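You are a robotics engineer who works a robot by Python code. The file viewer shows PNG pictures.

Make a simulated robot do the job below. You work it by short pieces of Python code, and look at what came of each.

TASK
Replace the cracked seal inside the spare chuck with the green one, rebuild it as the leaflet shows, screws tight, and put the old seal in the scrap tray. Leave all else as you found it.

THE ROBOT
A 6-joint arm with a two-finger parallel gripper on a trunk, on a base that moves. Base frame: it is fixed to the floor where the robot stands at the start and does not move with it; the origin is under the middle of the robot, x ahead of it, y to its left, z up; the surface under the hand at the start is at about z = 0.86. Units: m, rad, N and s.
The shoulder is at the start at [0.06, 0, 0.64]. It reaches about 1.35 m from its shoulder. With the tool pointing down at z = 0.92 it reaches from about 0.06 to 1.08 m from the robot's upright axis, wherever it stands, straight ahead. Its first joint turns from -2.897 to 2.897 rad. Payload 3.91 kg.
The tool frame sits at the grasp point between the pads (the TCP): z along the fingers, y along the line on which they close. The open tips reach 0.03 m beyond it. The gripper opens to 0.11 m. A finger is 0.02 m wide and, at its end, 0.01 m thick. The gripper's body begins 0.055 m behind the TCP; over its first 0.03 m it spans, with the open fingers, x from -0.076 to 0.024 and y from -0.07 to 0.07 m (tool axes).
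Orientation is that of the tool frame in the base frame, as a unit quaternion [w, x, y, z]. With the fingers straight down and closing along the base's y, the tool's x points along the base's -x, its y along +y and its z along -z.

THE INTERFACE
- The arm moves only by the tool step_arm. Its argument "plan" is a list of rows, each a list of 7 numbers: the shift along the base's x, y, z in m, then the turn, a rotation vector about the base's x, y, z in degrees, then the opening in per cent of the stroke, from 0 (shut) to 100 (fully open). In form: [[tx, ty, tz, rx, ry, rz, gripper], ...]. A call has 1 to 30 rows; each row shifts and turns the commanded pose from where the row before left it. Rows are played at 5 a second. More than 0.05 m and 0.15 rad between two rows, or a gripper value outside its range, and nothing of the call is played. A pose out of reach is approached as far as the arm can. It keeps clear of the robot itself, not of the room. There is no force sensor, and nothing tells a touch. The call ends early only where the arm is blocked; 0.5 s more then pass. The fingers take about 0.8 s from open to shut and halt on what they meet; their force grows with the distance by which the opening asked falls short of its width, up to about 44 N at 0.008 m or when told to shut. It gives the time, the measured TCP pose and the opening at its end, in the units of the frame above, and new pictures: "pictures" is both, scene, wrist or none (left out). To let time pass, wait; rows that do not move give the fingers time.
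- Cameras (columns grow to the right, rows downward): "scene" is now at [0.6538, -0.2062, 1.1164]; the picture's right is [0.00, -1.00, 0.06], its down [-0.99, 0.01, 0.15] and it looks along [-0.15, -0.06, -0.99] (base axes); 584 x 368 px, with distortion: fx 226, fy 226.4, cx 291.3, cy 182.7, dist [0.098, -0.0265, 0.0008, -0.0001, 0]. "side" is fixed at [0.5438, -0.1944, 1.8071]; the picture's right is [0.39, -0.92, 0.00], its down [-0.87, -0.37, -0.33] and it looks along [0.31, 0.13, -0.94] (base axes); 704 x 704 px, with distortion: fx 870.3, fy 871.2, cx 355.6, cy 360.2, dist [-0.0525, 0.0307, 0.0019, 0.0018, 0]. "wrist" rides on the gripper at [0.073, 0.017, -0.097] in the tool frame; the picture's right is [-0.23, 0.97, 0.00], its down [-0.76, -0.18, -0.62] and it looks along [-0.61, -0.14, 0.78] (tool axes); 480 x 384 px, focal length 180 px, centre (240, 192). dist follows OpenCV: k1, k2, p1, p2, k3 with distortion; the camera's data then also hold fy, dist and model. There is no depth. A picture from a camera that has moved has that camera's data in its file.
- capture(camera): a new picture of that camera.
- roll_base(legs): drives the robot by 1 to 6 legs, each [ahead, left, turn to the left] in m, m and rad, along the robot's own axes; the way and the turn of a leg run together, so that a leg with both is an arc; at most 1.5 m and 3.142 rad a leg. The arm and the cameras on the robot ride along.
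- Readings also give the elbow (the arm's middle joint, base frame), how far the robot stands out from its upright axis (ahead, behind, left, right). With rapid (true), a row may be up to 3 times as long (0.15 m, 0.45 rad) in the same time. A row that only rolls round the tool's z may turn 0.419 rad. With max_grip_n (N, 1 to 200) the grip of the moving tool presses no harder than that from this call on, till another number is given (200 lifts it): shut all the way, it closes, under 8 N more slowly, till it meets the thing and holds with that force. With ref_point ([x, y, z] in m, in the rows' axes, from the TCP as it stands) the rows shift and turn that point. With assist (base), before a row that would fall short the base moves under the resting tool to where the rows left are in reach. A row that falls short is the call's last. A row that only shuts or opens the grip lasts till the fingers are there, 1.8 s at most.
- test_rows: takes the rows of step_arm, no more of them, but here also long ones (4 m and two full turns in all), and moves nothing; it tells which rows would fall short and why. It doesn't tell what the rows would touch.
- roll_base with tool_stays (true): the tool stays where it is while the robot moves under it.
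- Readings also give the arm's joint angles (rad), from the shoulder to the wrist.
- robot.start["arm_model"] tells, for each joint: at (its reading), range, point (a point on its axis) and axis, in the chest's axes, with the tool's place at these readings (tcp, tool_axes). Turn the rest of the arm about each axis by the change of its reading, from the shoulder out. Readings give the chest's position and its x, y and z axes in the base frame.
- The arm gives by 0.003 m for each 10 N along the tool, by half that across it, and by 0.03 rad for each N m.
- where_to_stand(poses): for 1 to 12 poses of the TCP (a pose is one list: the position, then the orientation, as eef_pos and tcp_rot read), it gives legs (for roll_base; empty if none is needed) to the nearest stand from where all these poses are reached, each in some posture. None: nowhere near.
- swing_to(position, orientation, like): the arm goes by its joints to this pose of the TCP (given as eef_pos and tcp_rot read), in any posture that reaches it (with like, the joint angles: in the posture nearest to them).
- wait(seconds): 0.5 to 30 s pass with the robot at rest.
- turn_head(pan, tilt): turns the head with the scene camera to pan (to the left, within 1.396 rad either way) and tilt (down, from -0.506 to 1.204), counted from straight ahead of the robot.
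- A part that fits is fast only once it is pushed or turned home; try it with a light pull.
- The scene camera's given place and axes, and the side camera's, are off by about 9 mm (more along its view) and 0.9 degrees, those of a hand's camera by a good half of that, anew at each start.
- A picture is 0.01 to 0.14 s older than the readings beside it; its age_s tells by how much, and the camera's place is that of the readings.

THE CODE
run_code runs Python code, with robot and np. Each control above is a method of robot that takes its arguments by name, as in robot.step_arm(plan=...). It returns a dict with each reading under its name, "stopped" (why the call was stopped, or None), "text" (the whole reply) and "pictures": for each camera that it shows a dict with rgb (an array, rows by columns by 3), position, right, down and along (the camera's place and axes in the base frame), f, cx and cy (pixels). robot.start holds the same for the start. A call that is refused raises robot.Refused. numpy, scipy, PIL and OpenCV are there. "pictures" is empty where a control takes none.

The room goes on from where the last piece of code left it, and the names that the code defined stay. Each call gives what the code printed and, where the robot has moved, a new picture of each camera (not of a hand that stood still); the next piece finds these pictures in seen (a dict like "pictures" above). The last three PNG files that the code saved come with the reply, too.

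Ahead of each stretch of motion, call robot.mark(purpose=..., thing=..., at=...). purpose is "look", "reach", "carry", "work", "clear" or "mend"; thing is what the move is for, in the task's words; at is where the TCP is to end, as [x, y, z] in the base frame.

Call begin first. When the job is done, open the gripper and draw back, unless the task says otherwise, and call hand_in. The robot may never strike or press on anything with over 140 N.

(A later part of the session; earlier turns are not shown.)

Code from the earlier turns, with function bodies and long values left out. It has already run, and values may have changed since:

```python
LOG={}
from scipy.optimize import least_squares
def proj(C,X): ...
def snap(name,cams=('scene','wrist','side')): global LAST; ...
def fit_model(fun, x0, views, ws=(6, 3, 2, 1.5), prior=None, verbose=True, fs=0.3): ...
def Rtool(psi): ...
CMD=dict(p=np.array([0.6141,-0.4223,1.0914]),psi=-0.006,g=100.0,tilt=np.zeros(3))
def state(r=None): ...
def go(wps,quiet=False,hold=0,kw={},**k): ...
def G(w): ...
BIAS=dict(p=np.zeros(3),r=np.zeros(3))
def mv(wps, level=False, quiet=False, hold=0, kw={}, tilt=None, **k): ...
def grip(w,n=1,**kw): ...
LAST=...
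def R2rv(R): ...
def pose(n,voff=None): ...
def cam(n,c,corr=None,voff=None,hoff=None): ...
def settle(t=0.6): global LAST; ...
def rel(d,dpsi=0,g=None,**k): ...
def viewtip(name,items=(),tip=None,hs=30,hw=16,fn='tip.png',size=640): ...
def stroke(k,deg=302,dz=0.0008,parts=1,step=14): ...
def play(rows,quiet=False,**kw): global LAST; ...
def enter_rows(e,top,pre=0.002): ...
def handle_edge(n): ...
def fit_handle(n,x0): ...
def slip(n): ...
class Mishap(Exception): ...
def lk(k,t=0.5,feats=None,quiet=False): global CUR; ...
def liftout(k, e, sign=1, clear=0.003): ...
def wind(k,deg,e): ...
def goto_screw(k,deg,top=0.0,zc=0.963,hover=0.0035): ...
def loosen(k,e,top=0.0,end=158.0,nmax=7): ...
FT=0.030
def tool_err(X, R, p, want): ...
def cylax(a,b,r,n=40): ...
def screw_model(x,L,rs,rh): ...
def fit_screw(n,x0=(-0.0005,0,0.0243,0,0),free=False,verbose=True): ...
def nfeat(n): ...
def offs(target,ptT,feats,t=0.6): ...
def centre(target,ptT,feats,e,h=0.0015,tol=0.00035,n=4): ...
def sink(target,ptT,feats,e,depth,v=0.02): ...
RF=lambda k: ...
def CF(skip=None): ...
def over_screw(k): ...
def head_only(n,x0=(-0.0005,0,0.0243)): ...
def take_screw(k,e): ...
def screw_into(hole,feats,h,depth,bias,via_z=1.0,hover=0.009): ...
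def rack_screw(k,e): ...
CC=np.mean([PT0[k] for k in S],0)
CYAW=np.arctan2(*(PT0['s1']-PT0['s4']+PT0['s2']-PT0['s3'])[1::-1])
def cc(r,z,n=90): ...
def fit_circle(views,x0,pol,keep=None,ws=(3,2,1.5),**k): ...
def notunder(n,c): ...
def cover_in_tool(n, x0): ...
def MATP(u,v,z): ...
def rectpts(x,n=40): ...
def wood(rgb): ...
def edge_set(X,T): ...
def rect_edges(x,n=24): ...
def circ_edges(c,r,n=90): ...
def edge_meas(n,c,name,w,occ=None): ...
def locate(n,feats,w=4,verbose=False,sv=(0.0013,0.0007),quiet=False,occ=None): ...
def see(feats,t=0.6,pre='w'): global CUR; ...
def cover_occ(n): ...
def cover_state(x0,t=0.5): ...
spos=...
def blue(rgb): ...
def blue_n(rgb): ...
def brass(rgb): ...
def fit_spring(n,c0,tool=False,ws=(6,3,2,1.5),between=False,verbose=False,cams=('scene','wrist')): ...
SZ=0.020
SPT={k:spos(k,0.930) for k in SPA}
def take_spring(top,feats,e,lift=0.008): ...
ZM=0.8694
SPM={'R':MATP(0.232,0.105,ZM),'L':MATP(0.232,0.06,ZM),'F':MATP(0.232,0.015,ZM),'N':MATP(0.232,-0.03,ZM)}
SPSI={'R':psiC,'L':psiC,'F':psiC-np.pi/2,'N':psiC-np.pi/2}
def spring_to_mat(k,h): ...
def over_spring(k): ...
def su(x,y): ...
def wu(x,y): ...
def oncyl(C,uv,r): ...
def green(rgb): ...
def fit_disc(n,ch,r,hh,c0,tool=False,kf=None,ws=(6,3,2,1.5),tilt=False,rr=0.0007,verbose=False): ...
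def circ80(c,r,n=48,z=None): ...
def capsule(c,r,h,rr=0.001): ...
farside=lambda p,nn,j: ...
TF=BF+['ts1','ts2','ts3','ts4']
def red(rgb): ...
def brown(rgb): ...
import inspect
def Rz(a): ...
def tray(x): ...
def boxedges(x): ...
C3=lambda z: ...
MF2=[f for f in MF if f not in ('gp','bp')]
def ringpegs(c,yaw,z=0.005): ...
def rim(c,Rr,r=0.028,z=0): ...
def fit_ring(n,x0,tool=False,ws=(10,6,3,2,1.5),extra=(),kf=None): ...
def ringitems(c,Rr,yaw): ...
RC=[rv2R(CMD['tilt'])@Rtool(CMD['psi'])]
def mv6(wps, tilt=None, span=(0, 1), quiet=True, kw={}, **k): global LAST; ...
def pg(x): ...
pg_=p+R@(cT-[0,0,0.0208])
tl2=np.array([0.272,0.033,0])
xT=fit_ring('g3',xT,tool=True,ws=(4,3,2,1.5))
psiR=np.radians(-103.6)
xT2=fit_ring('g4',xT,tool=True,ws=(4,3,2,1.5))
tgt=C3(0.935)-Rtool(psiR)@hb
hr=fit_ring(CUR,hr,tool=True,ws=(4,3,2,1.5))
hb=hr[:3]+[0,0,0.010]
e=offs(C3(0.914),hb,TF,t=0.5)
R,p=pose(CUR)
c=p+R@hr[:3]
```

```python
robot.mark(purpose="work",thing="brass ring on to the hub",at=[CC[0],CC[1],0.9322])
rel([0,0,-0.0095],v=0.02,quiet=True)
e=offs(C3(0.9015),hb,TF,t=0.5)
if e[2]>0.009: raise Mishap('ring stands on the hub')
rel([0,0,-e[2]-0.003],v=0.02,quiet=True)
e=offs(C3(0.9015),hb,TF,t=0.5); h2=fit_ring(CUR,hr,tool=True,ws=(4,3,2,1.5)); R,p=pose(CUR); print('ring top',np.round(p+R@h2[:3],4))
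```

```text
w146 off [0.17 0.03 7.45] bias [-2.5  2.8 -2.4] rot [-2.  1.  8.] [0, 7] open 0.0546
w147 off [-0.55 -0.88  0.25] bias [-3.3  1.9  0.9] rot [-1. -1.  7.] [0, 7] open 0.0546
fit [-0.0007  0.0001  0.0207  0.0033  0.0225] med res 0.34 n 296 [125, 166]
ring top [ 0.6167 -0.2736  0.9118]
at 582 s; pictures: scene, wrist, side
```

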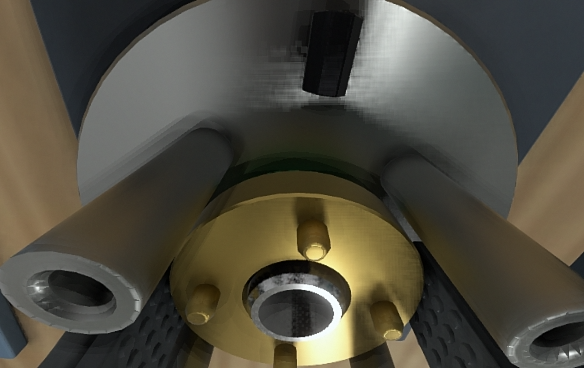

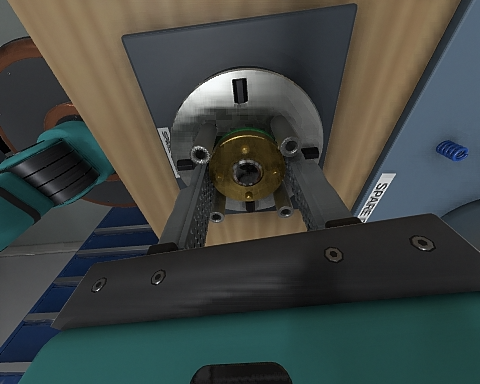

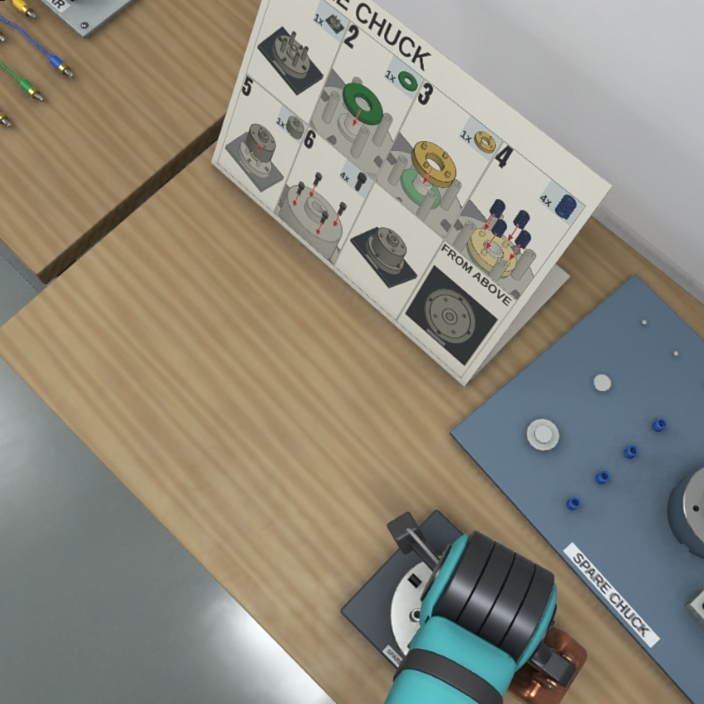

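```python
robot.mark(purpose="clear",thing="brass ring seated",at=[CC[0],CC[1],0.965])
rel([0.0002,0.0003,0.0025],v=0.02,quiet=True)
grip(0.063,quiet=True)
rel([0,0,0.028],v=0.06,quiet=True)
R,p=see(TF,t=0.5); xr=fit_ring(CUR,np.r_[C3(0.9118),0,0],ws=(4,3,2,1.5)); print(np.round((xr[:3]-C3(0.912))*1000,1))
viewtip(CUR,ringitems(xr[:3],np.eye(3),CYAW),tip=R.T@(xr[:3]-p),hs=100,hw=40)
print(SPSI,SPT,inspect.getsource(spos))
```

```text
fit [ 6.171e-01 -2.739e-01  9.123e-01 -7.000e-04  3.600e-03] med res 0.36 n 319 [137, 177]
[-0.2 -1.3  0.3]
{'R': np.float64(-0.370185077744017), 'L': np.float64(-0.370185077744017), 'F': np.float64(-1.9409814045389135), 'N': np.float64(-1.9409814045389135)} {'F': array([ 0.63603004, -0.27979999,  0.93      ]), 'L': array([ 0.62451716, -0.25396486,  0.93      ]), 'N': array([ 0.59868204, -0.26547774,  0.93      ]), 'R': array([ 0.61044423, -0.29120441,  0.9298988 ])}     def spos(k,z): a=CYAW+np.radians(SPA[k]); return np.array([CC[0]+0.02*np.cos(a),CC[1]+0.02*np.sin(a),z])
at 584 s; pictures: scene, wrist, side, tip.png
```

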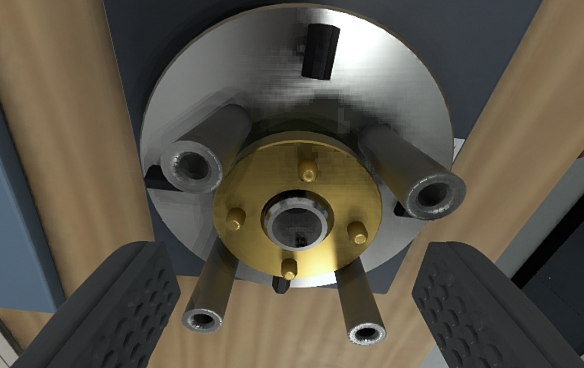

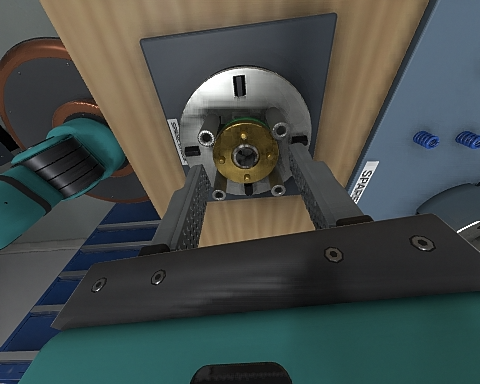

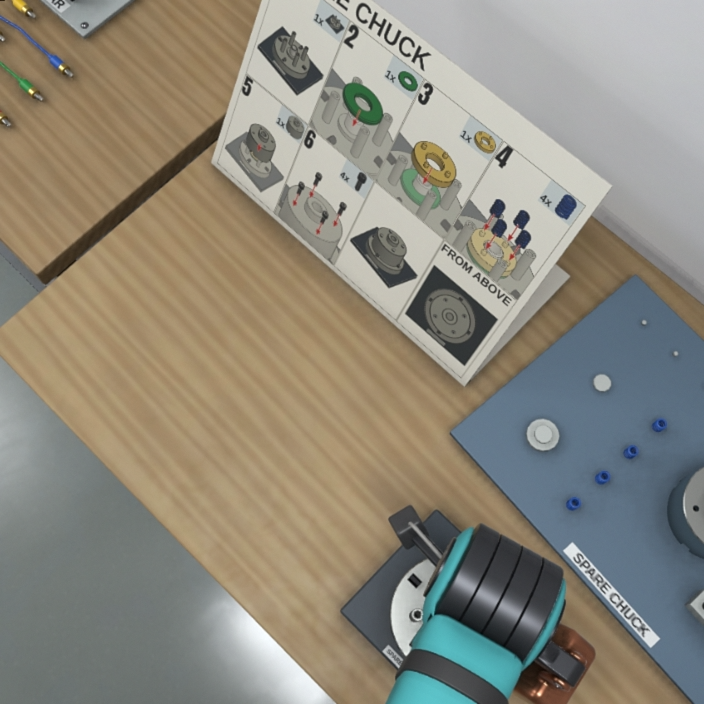

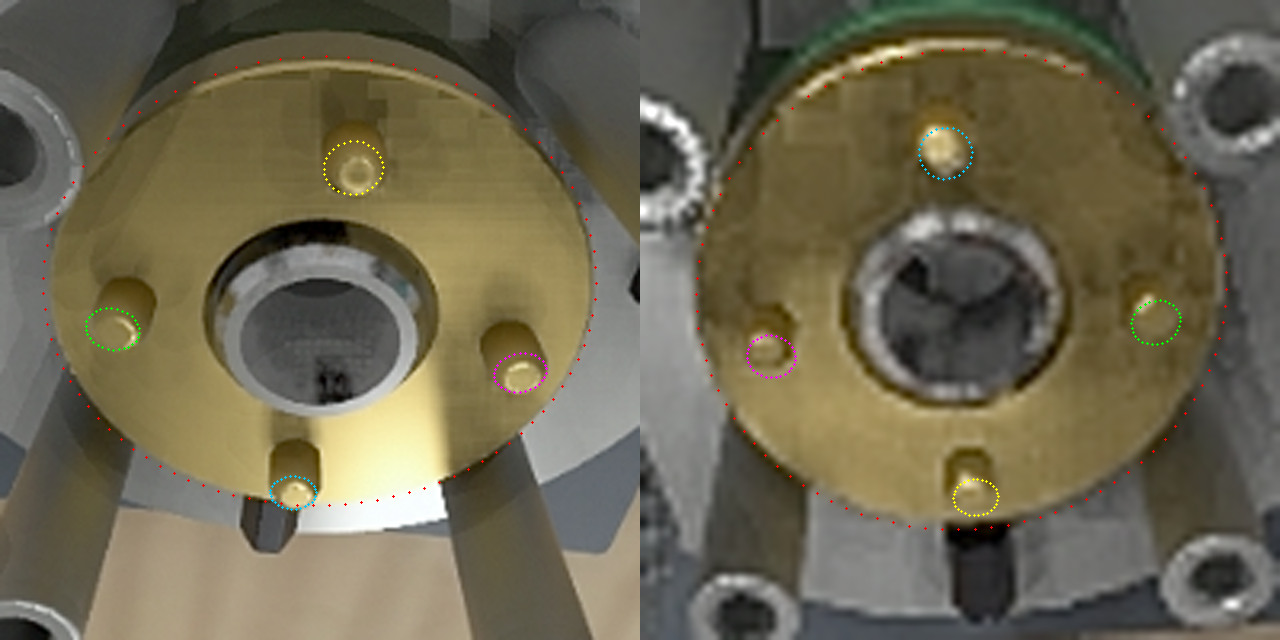

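```python
R,p=pose(CUR); X=xr[:3]; obs=[]
for c,h,pts in (('scene',100,[(116,333),(294,494),(520,376),(356,175)]),('wrist',40,[(1150-640,315),(941-640,152),(768-640,350),(972-640,490)])):
    C=cam(CUR,c); u=np.round(proj(C,X)); s=640/(2*h); obs.append((C,(np.array(pts)+.5)/s+u-h))
f6=lambda x:np.r_[x[:3],0,0,x[3]]
s=least_squares(lambda x:np.concatenate([(proj(C,pg(f6(x)))-U).ravel() for C,U in obs]),np.r_[X,CYAW],x_scale=1e-3)
print(np.round((s.x[:3]-C3(0.912))*1000,2),np.degrees(s.x[3]-CYAW),np.round(s.fun,1))
RINGC=s.x.copy(); PEG=dict(zip('FLNR',pg(f6(s.x)))); print(PEG)
snap('m2',('side',)); Cs=cam('m2','side')
for k in 'NFLR':
    top=SPM[k]+[0,0,0.0179]; vs=[]
    for n,c in (('w141','scene'),('w141','wrist'),('w142','wrist'),('w138','wrist'),('w129','wrist'),('m2','side')):
        if n in LOG:
            C=cam(n,c); u=proj(C,top)
            if 15<u[0]<C['rgb'].shape[1]-15 and 15<u[1]<C['rgb'].shape[0]-15 and blue_n(C['rgb'])[int(u[1])-4:int(u[1])+4,int(u[0])-4:int(u[0])+4].mean()>blue_n(C['rgb']).mean()+8: vs.append((C,blue_n(C['rgb']),-1,None))
    x=fit_model(lambda x:[capsule(np.r_[x,top[2]],.00595,.0179)],top[:2],vs,verbose=True); print(k,np.round((x-top[:2])*1000,1)); SPM[k]=np.r_[x,ZM]
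```

```text
[-0.26 -0.58 -0.02] -0.12970036860493175 [ 0.  -0.1  0.2  0.3  0.1  0.1 -0.1 -0.4  0.3  0.2  0.1 -0.8 -0.1 -0.
 -0.   0.2]
{'F': array([ 0.63575119, -0.28042123,  0.91698059]), 'L': array([ 0.62429682, -0.25456011,  0.91698059]), 'N': array([ 0.5984357 , -0.26601448,  0.91698059]), 'R': array([ 0.60989007, -0.29187559,  0.91698059])}
fit [ 0.7785 -0.3533] med res 0.36 n 368 [168, 86, 52, 0, 62]
N [-0.1  0.1]
fit [ 0.818  -0.3735] med res 0.26 n 593 [191, 76, 72, 192, 0, 62]
F [ 0.2 -0.1]
fit [ 0.8576 -0.3938] med res 0.26 n 466 [178, 32, 77, 116, 0, 63]
L [-0.6 -0.2]
fit [ 0.8994 -0.4137] med res 0.23 n 215 [59, 92, 64]
R [-2.6 -0. ]
at 584 s; pictures: none, as the robot has not moved
```

```python
MB2=np.array([-0.0022,0.0019,-0.0018]); CB2={'F':np.array([-0.0027,0.0027,-0.0025]),'L':np.array([-0.0031,0.0018,-0.0018])}; CB2['N']=CB2['F']; CB2['R']=CB2['L']
def over_mat_spring(k,psi,g0=None):
    p=CMD['p']+BIAS['p']; BIAS['p']=MB2.copy(); top=SPM[k]+[0,0,0.0179]; tgt=top+[0,0,FT+0.008]
    robot.mark(purpose="reach",thing="spring on the mat",at=(top+[0,0,SZ]).tolist())
    mv([([p[0],p[1],0.988],None,g0),([tgt[0],tgt[1],0.975],psi,G(0.022)),(tgt,)],blend=[0.015,0.03],quiet=True)
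    R,p=see(MF2); t2=fit_spring(CUR,top); e=p+R@[0,0,SZ]-t2; print(CUR,k,'spring off',np.round((t2-top)*1000,1),'e',np.round(e*1000,1),np.round(BIAS['p']*1000,1))
    if np.hypot(*e[:2])>0.004 or abs(e[2]-0.018)>0.004: raise Mishap('spring not where expected')
    return t2,e
def spring_over_peg(k,h):
    p=CMD['p']+BIAS['p']; BIAS['p']=CB2[k].copy(); bot=h+[0,0,0.0179]; tgt=PEG[k]+[0,0,0.004]-Rtool(SPSI[k])@bot
    robot.mark(purpose="carry",thing="spring to its peg",at=(tgt-[0,0,0.009]).tolist())
    d=tgt[:2]-p[:2]; d/=np.linalg.norm(d)
    mv([([p[0],p[1],0.945],),([*(tgt[:2]-0.10*d),0.984],),([tgt[0],tgt[1],0.984],SPSI[k]),(tgt,)],blend=[0.012,0.03,0.008],v=0.16,quiet=True)
    if LAST['opening']<0.009: raise Mishap('spring lost')
    R,p=see(TF); h=fit_spring(CUR,h,tool=True,between=True); e=p+R@(h+[0,0,0.0179])-PEG[k]
    print(CUR,'in tool',np.round(h*1000,1),'off peg',np.round(e*1000,2),nfeat(CUR),np.round(BIAS['p']*1000,1),LAST['opening']); return h,e
top,e=over_mat_spring('N',SPSI['F'],G(0.063))
h=take_spring(top,MF2,e)
```

```text
w149 N spring off [-0.  -0.3 -0.3] e [-0.5 -1.  19.1] [-2.6  0.6 -1. ]
w150 spring in tool [ 0.4  0.1 18.6] moved [0.6 0.7 8.9] bias [-2.2  1.3 -1.5] open 0.0114
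at 591 s; pictures: scene, wrist, side
```

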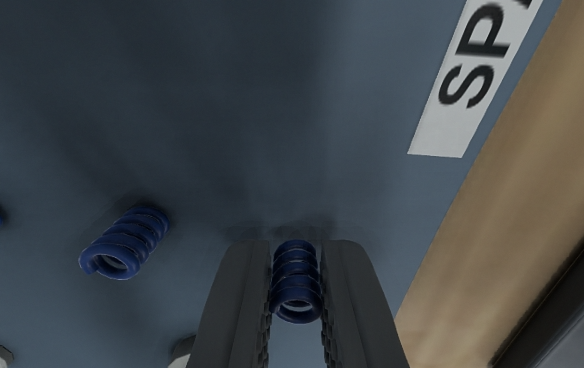

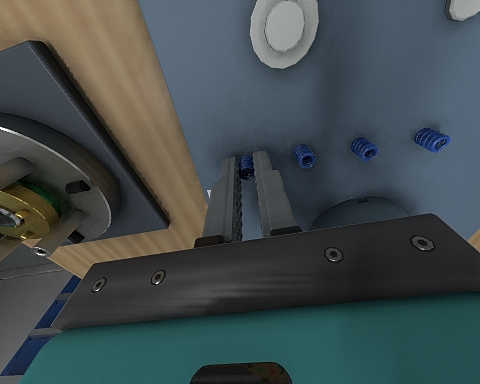

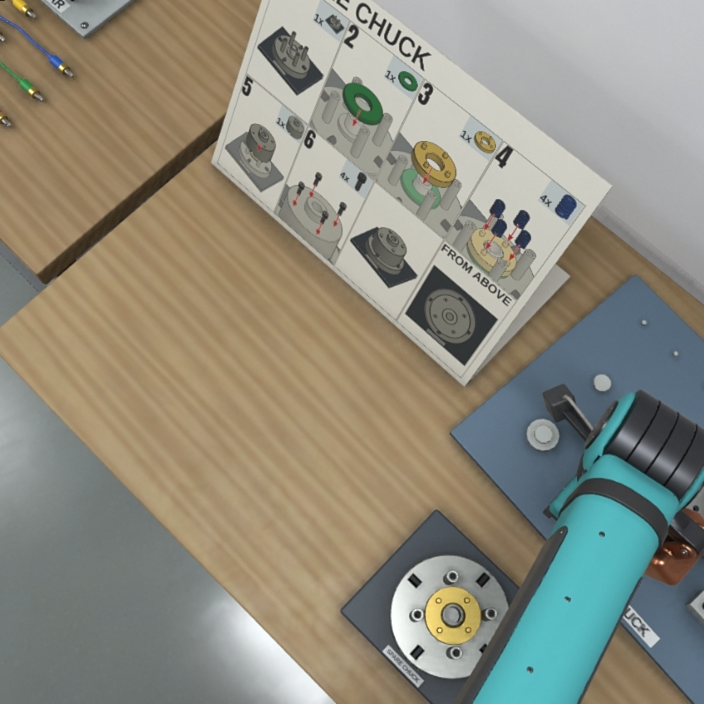

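```python
h,e=spring_over_peg('N',h)
R,p=pose(CUR)
def spview(k,h):
    R,p=pose(CUR); b=p+R@(h+[0,0,.0179]); viewtip(CUR,[b+cc(0.006,0)-cc(0,0),b+[0,0,.0179]+cc(0.006,0)-cc(0,0)]+[PEG[j]+(cc(0.0025,0)-cc(0,0))[::3] for j in PEG],tip=h+[0,0,0.0179],hs=90,hw=30)
spview('N',h)
```

```text
w151 in tool [ 0.5  0.2 18.8] off peg [-0.32 -2.32  5.1 ] [6, 11] [-3.1  0.2 -1.3] 0.0114
at 594 s; pictures: scene, wrist, side, tip.png
```

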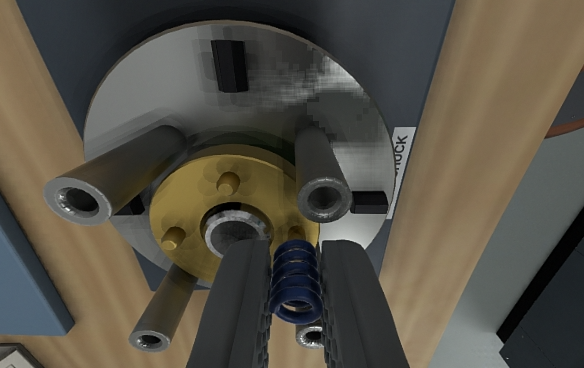

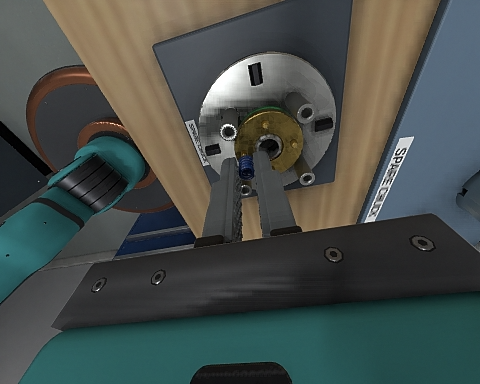

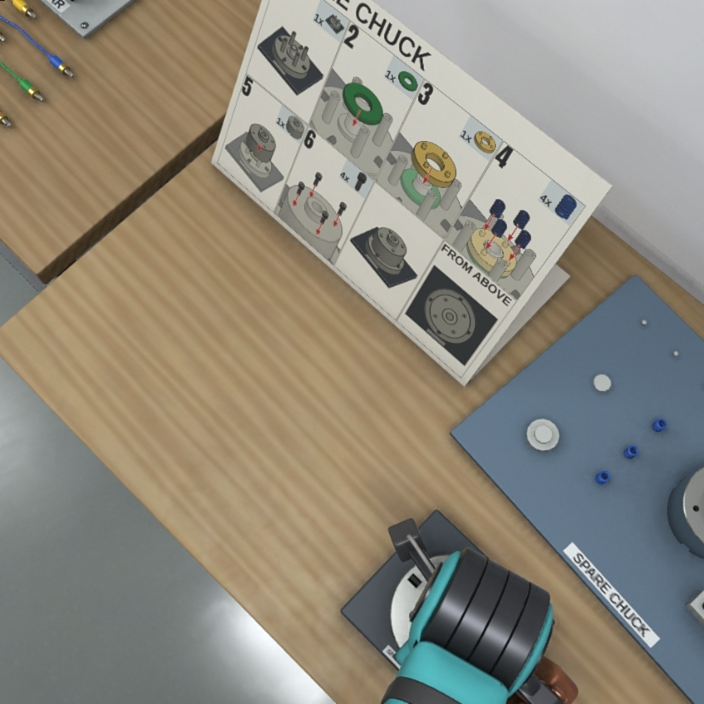

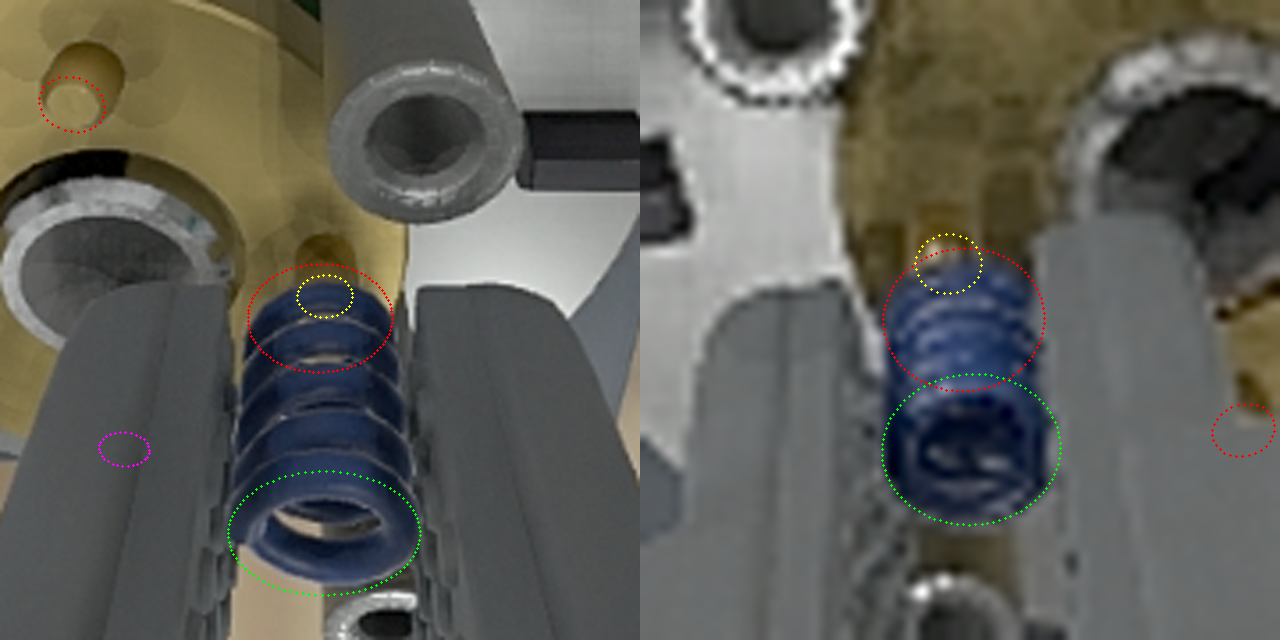

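```python
def spring_on(k,h,e):
    bot=h+[0,0,0.0179]
    if np.hypot(*e[:2])>0.0007:
        rel([-e[0]*.8,-e[1]*.8,-e[2]+0.002],v=0.03,quiet=True); e=offs(PEG[k],bot,TF,t=0.5)
    if np.hypot(*e[:2])>0.0013: raise Mishap('off peg')
    robot.mark(purpose="work",thing="spring on to its peg",at=(pose(CUR)[1]-e-[0,0,0.005]).tolist())
    rel([-e[0]*.6,-e[1]*.6,-e[2]-0.0056],v=0.02,quiet=True)
    R,p=see(TF,t=0.5); h2=fit_spring(CUR,h,tool=True,between=True); e=p+R@(h2+[0,0,0.0179])-(PEG[k]-[0,0,0.005])
    print(CUR,'in tool',np.round(h2*1000,1),'off seat',np.round(e*1000,2),'bias',np.round(BIAS['p']*1000,1),LAST['opening']); return h2,e
h2,e=spring_on('N',h,e); spview('N',h2)
```

```text
w152 off [-0.34 -0.18  1.01] bias [-3.3  0.4 -2.3] rot [2. 5. 3.] [6, 7] open 0.0114
w153 in tool [ 0.4  0.2 18.6] off seat [ 0.84  1.09 -0.44] bias [-2.4  1.7 -2.4] 0.0114
at 597 s; pictures: scene, wrist, side, tip.png
```

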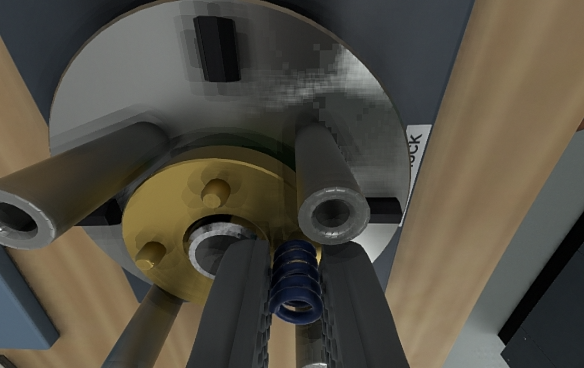

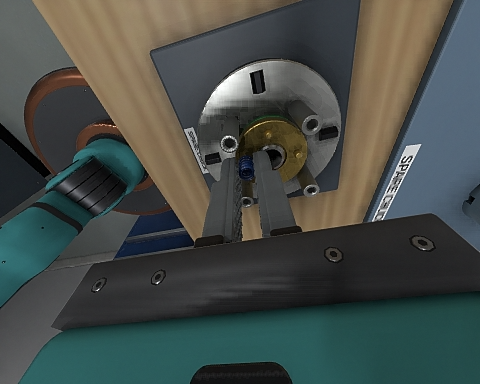

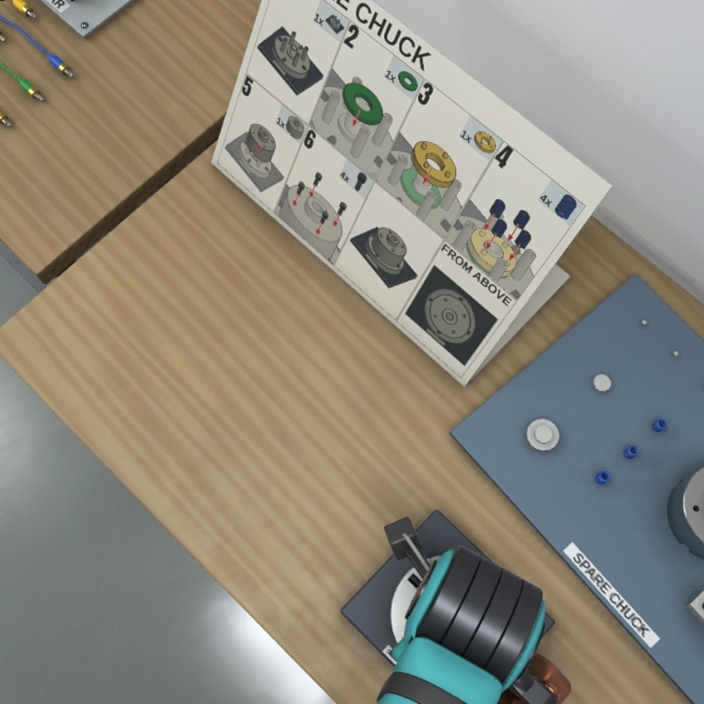

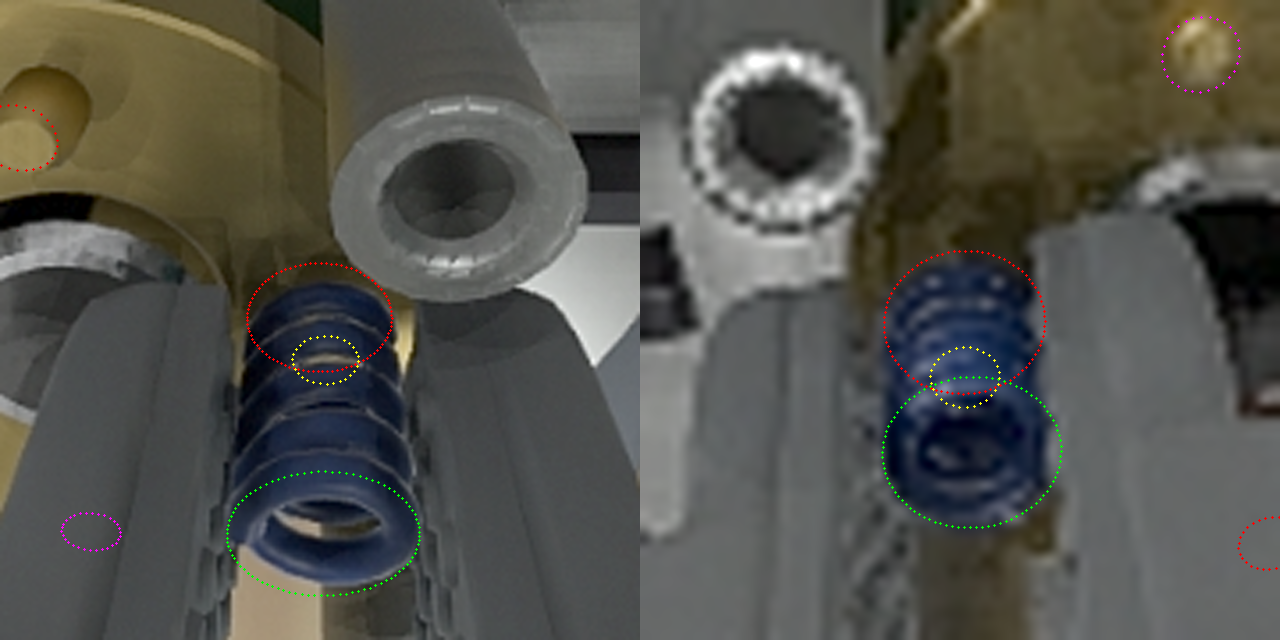

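```python
def spring_release(k,ease=0.0012):
    robot.mark(purpose="clear",thing="spring on its peg",at=(pose(CUR)[1]+[0,0,0.03]).tolist())
    rel([0,0,ease],g=G(0.0185),v=0.02,quiet=True); grip(0.0185,quiet=True)
    rel([0,0,0.020],v=0.06,quiet=True)
    R,p=see(TF,t=0.5); t=fit_spring(CUR,PEG[k]+[0,0,0.013]); d=t-PEG[k]-[0,0,0.013]; print(CUR,k,'spring top off',np.round(d*1000,1)); SPT[k]=t
    viewtip(CUR,[t+cc(0.006,0)-cc(0,0),t-[0,0,.0179]+cc(0.006,0)-cc(0,0)]+[PEG[j]+(cc(0.0025,0)-cc(0,0))[::3] for j in PEG],tip=R.T@(t-p),hs=90,hw=30)
    if np.hypot(*d[:2])>0.002 or abs(d[2])>0.0015: raise Mishap('spring not seated')
rel([-0.0003,-0.0004,-0.0018],v=0.02,quiet=True)
e=offs(PEG['N']-[0,0,0.005],h2+[0,0,.0179],TF,t=0.5)
spring_release('N')
```

```text
w154 off [ 0.74  0.55 -0.57] bias [-2.2  1.5 -0.7] rot [4. 1. 4.] [2, 7] open 0.0114
w155 N spring top off [0.9 0.7 0.2]
at 600 s; pictures: scene, wrist, side, tip.png
```

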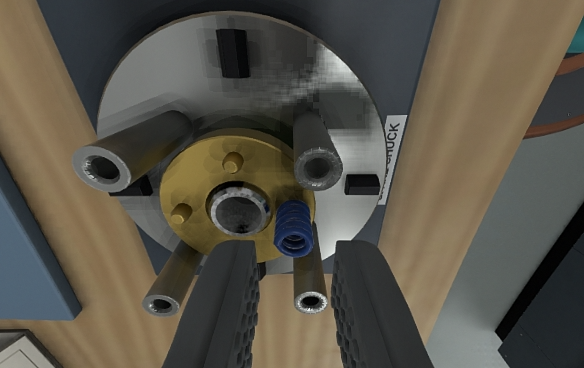

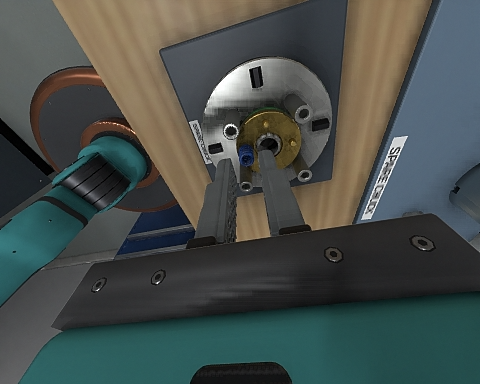

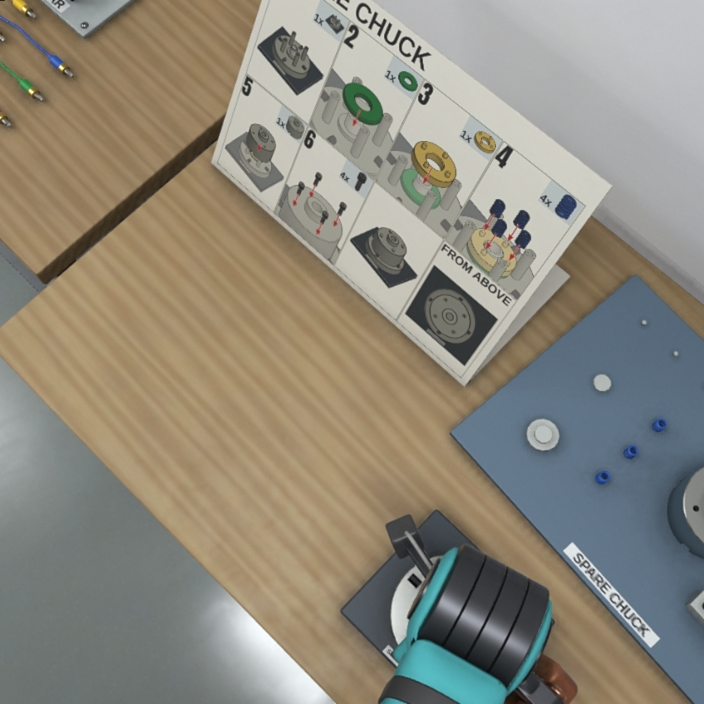

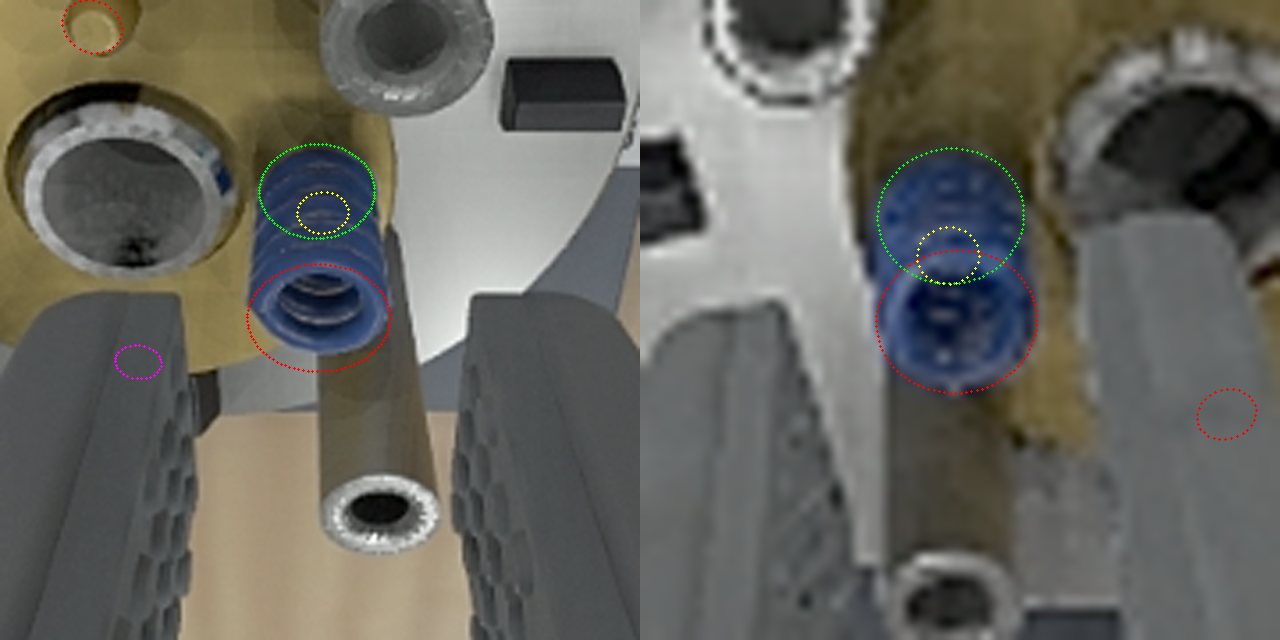

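```python
def spring_on(k,h,e):
    bot=h+[0,0,0.0179]
    if np.hypot(*e[:2])>0.0007:
        rel([-e[0]*.75,-e[1]*.75,-e[2]+0.0025],v=0.03,quiet=True); e=offs(PEG[k],bot,TF,t=0.5)
    if np.hypot(*e[:2])>0.0013: raise Mishap('off peg')
    robot.mark(purpose="work",thing="spring on to its peg",at=(pose(CUR)[1]-e-[0,0,0.005]).tolist())
    gn=0.5 if np.hypot(*e[:2])>0.0006 else 0
    rel([-e[0]*gn,-e[1]*gn,-e[2]-0.0068],v=0.02,quiet=True)
    R,p=see(TF,t=0.5); h2=fit_spring(CUR,h,tool=True,between=True); e=p+R@(h2+[0,0,0.0179])-(PEG[k]-[0,0,0.005])
    print(CUR,'in tool',np.round(h2*1000,1),'off seat',np.round(e*1000,2),'bias',np.round(BIAS['p']*1000,1),LAST['opening'])
    if e[2]>0.001: raise Mishap('spring stands high')
    return h2,e
CB2['F']=np.array([-0.0027,0.0013,-0.002])
top,e=over_mat_spring('F',SPSI['F'])
h=take_spring(top,MF2,e)
h,e=spring_over_peg('F',h)
h2,e=spring_on('F',h,e)
spring_release('F')
```

```text
w156 F spring off [-0.  -0.2 -0.3] e [-0.6 -0.8 19. ] [-2.8  0.7 -1.1]
w157 spring in tool [-0.   0.  20.6] moved [0.2 1.4 7.4] bias [-2.5  2.3 -1.1] open 0.0112
w158 in tool [ 1.4  0.  20.3] off peg [0.03 2.8  5.34] [2, 7] [-3.   2.6 -1. ] 0.0112
w159 off [0.55 1.82 2.09] bias [-2.5  3.7 -1.4] rot [5. 3. 5.] [2, 4] open 0.0112
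Traceback (most recent call last):
  File "code119", line 17, in <module>
    h2,e=spring_on('F',h,e)
         ~~~~~~~~~^^^^^^^^^
  File "code119", line 5, in spring_on
    if np.hypot(*e[:2])>0.0013: raise Mishap('off peg')
                                ^^^^^^^^^^^^^^^^^^^^^^^
Mishap: off peg
at 613 s; pictures: scene, wrist, side
```

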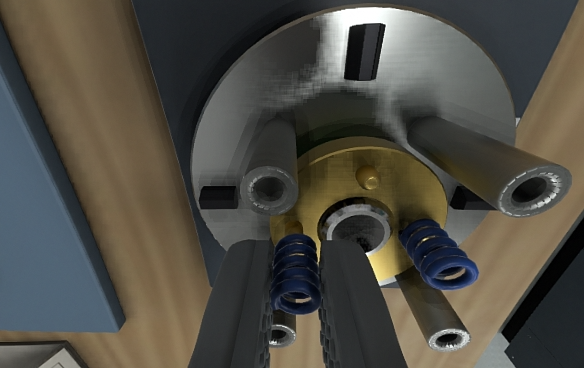

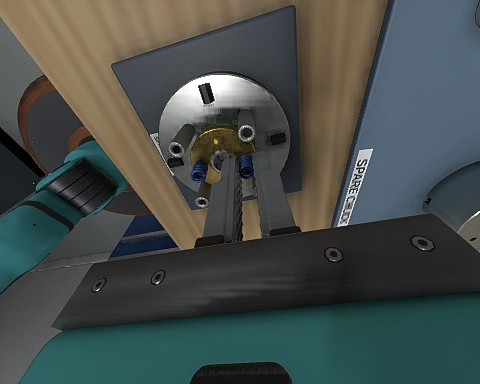

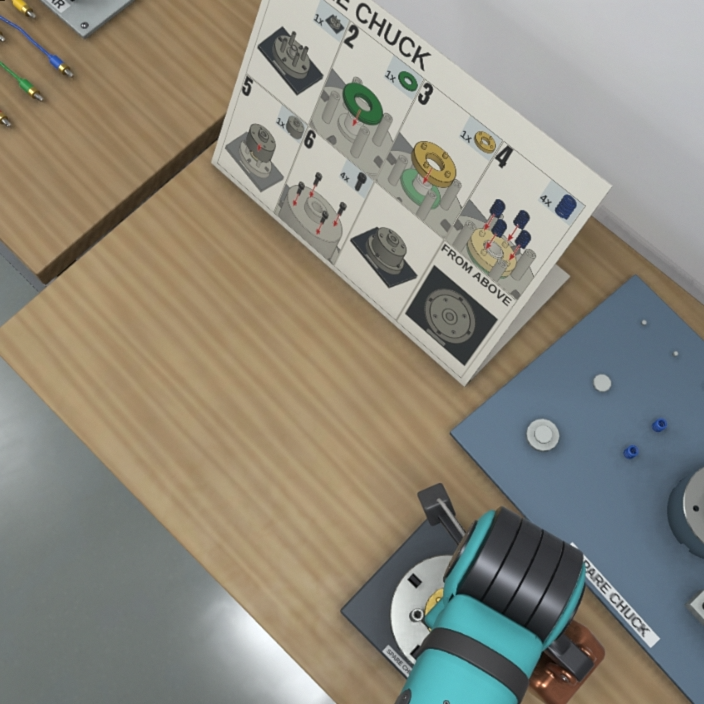

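```python
for n in ('w157','w158','w159'):
    for x0 in ([0,0,0.0206],[0.0014,0,0.0203]):
        print(n,np.round(fit_spring(n,np.array(x0),tool=True,between=True,ws=(3,2,1.5),verbose=True)*1000,1))
spview('F',fit_spring(CUR,np.array([0.0,0,0.0206]),tool=True,between=True,ws=(3,2,1.5)))
```

```text
fit [-0.0001 -0.      0.0206] med res 0.35 n 158 [117, 38]
w157 [-0.1 -0.  20.6]
fit [ 0.0005 -0.0001  0.0196] med res 0.39 n 184 [142, 39]
w157 [ 0.5 -0.1 19.6]
fit [0.0004 0.     0.0208] med res 0.53 n 173 [123, 47]
w158 [ 0.4  0.  20.8]
fit [ 0.0009 -0.      0.0198] med res 0.43 n 185 [134, 48]
w158 [ 0.9 -0.  19.8]
fit [0.0006 0.     0.0209] med res 0.51 n 177 [127, 47]
w159 [ 0.6  0.  20.9]
fit [ 0.0008 -0.      0.02  ] med res 0.46 n 184 [133, 48]
w159 [ 0.8 -0.  20. ]
at 613 s; pictures: tip.png
```

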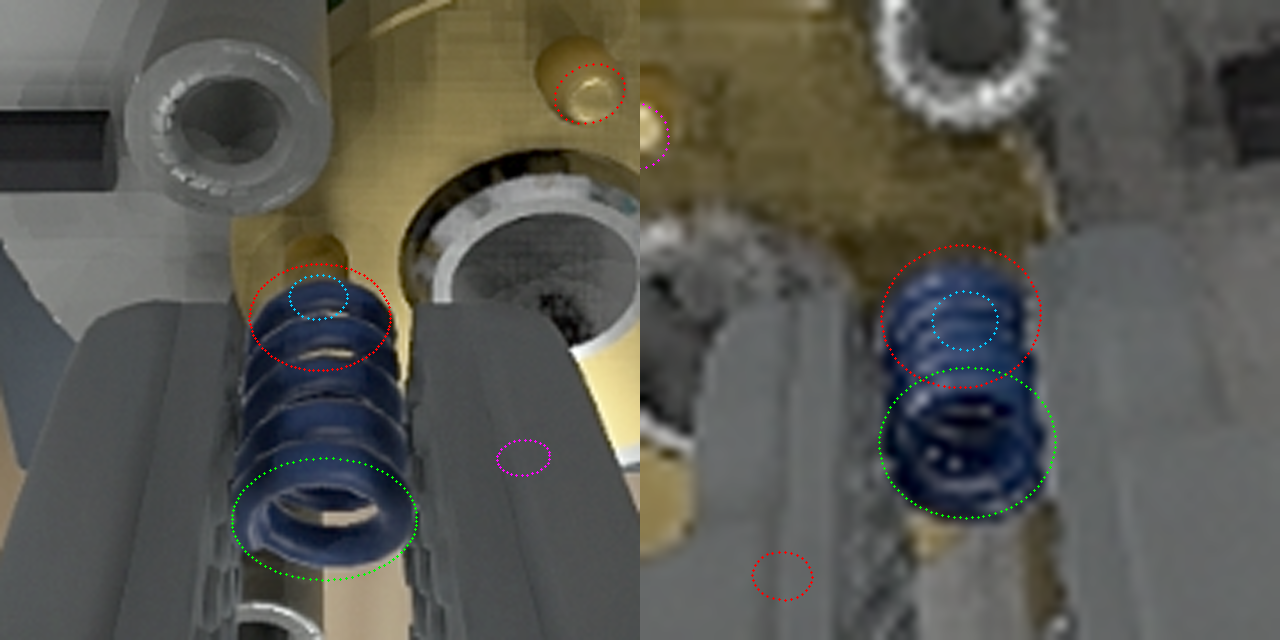

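```python
h=np.array([0.0006,0,0.0199]); R,p=pose(CUR); e=p+R@(h+[0,0,.0179])-PEG['F']; print(np.round(e*1000,2))
robot.mark(purpose="work",thing="spring on to its peg",at=(p-e-[0,0,0.005]).tolist())
go([(CMD['p']+[-e[0]*.6,-e[1]*.7,-0.001],),(CMD['p']+[-e[0]*.6,-e[1]*.7,-e[2]-0.0066],)],v=0.015,blend=0.001,quiet=True)
R,p=see(TF,t=0.5); h2=fit_spring(CUR,h,tool=True,between=True,ws=(3,2,1.5)); e=p+R@(h2+[0,0,0.0179])-(PEG['F']-[0,0,0.005])
print(CUR,'in tool',np.round(h2*1000,1),'off seat',np.round(e*1000,2),'bias',np.round(BIAS['p']*1000,1),LAST['opening'])
if e[2]>0.001: raise Mishap('spring stands high')
spring_release('F')
```

```text
[0.27 1.08 2.46]
w160 in tool [ 0.7  0.1 20.1] off seat [ 0.35 -0.62 -0.23] bias [-2.5  2.7  0.2] 0.0112
w161 F spring top off [ 0.1 -1.1 -1.2]
at 617 s; pictures: scene, wrist, side, tip.png
```

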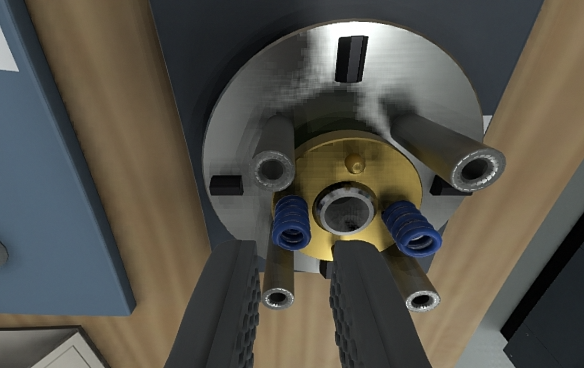

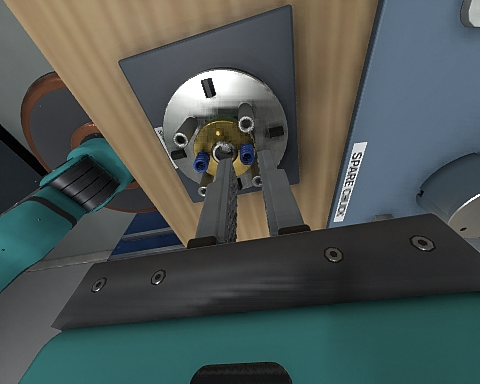

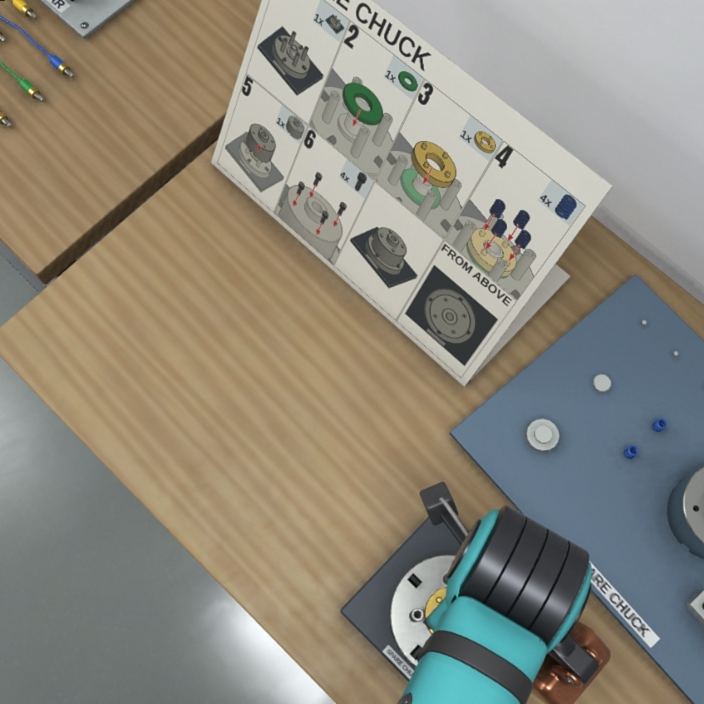

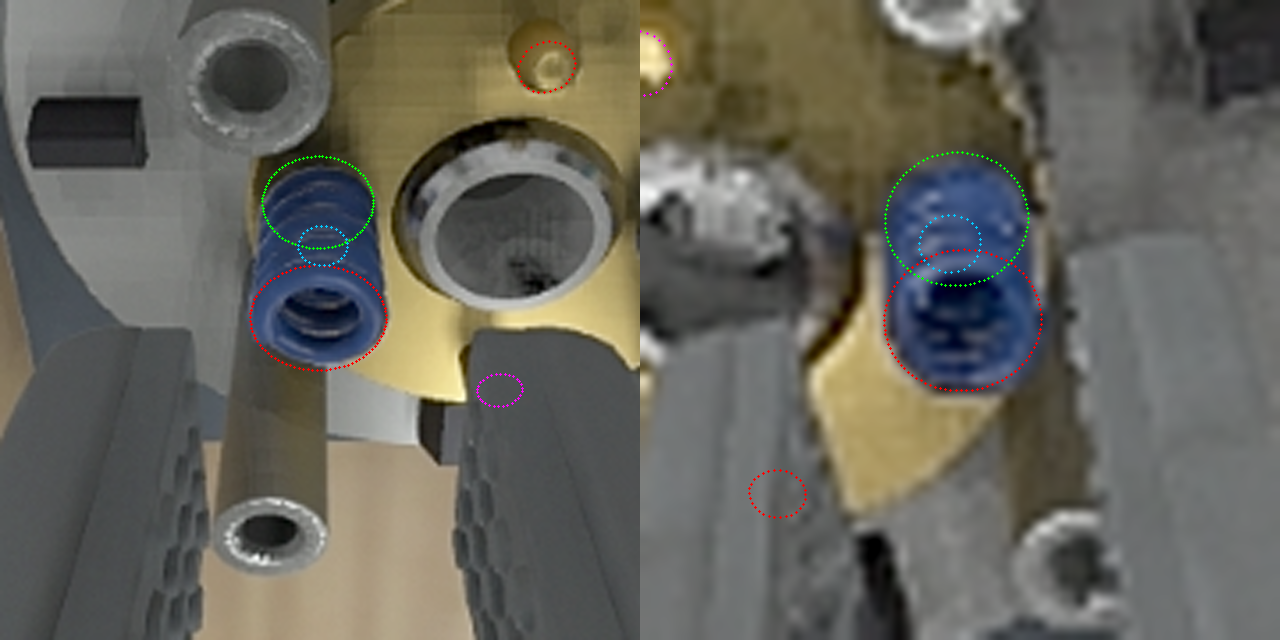

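```python
def spring_in_tool(n,h):
    S=[fit_spring(n,np.array([x,0,z]),tool=True,between=True,ws=(3,2,1.5)) for x,z in ((0,0.019),(0.001,0.019),(0,0.0205),(0.001,0.0205),(h[0],h[2]))]
    return np.median(S,0)
def spring_over_peg(k,h):
    p=CMD['p']+BIAS['p']; BIAS['p']=CB2[k].copy(); h=spring_in_tool(CUR,h); h0=h.copy(); bot=h+[0,0,0.0179]; tgt=PEG[k]+[0,0,0.005]-Rtool(SPSI[k])@bot
    robot.mark(purpose="carry",thing="spring to its peg",at=(tgt-[0,0,0.010]).tolist())
    d=tgt[:2]-p[:2]; d/=np.linalg.norm(d)
    mv([([p[0],p[1],0.945],),([*(tgt[:2]-0.10*d),0.984],),([tgt[0],tgt[1],0.984],SPSI[k]),(tgt,)],blend=[0.012,0.03,0.008],v=0.16,quiet=True)
    if LAST['opening']<0.009: raise Mishap('spring lost')
    R,p=see(TF); h=spring_in_tool(CUR,h); print(np.round(h0*1000,1),np.round(h*1000,1))
    if np.linalg.norm(h-h0)<0.0015: h=(h+h0)/2
    e=p+R@(h+[0,0,0.0179])-PEG[k]
    print(CUR,'off peg',np.round(e*1000,2),nfeat(CUR),np.round(BIAS['p']*1000,1),LAST['opening']); return h,e
top,e=over_mat_spring('L',SPSI['L'])
h=take_spring(top,MF2,e)
h,e=spring_over_peg('L',h); spview('L',h)
```

```text
w162 L spring off [ 0.3 -0.3  0. ] e [-0.9  0.4 18.9] [-2.7  1.9 -0.8]
w163 spring in tool [-0.3  0.1 20.2] moved [ 0.7 -0.6  8.2] bias [-2.3  1.2 -0.4] open 0.0121
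[-0.3  0.1 20.2] [-0.1  0.  20.5]
w164 off peg [-0.24  1.45  4.44] [2, 8] [-3.2  3.1 -2.3] 0.0121
at 629 s; pictures: scene, wrist, side, tip.png
```

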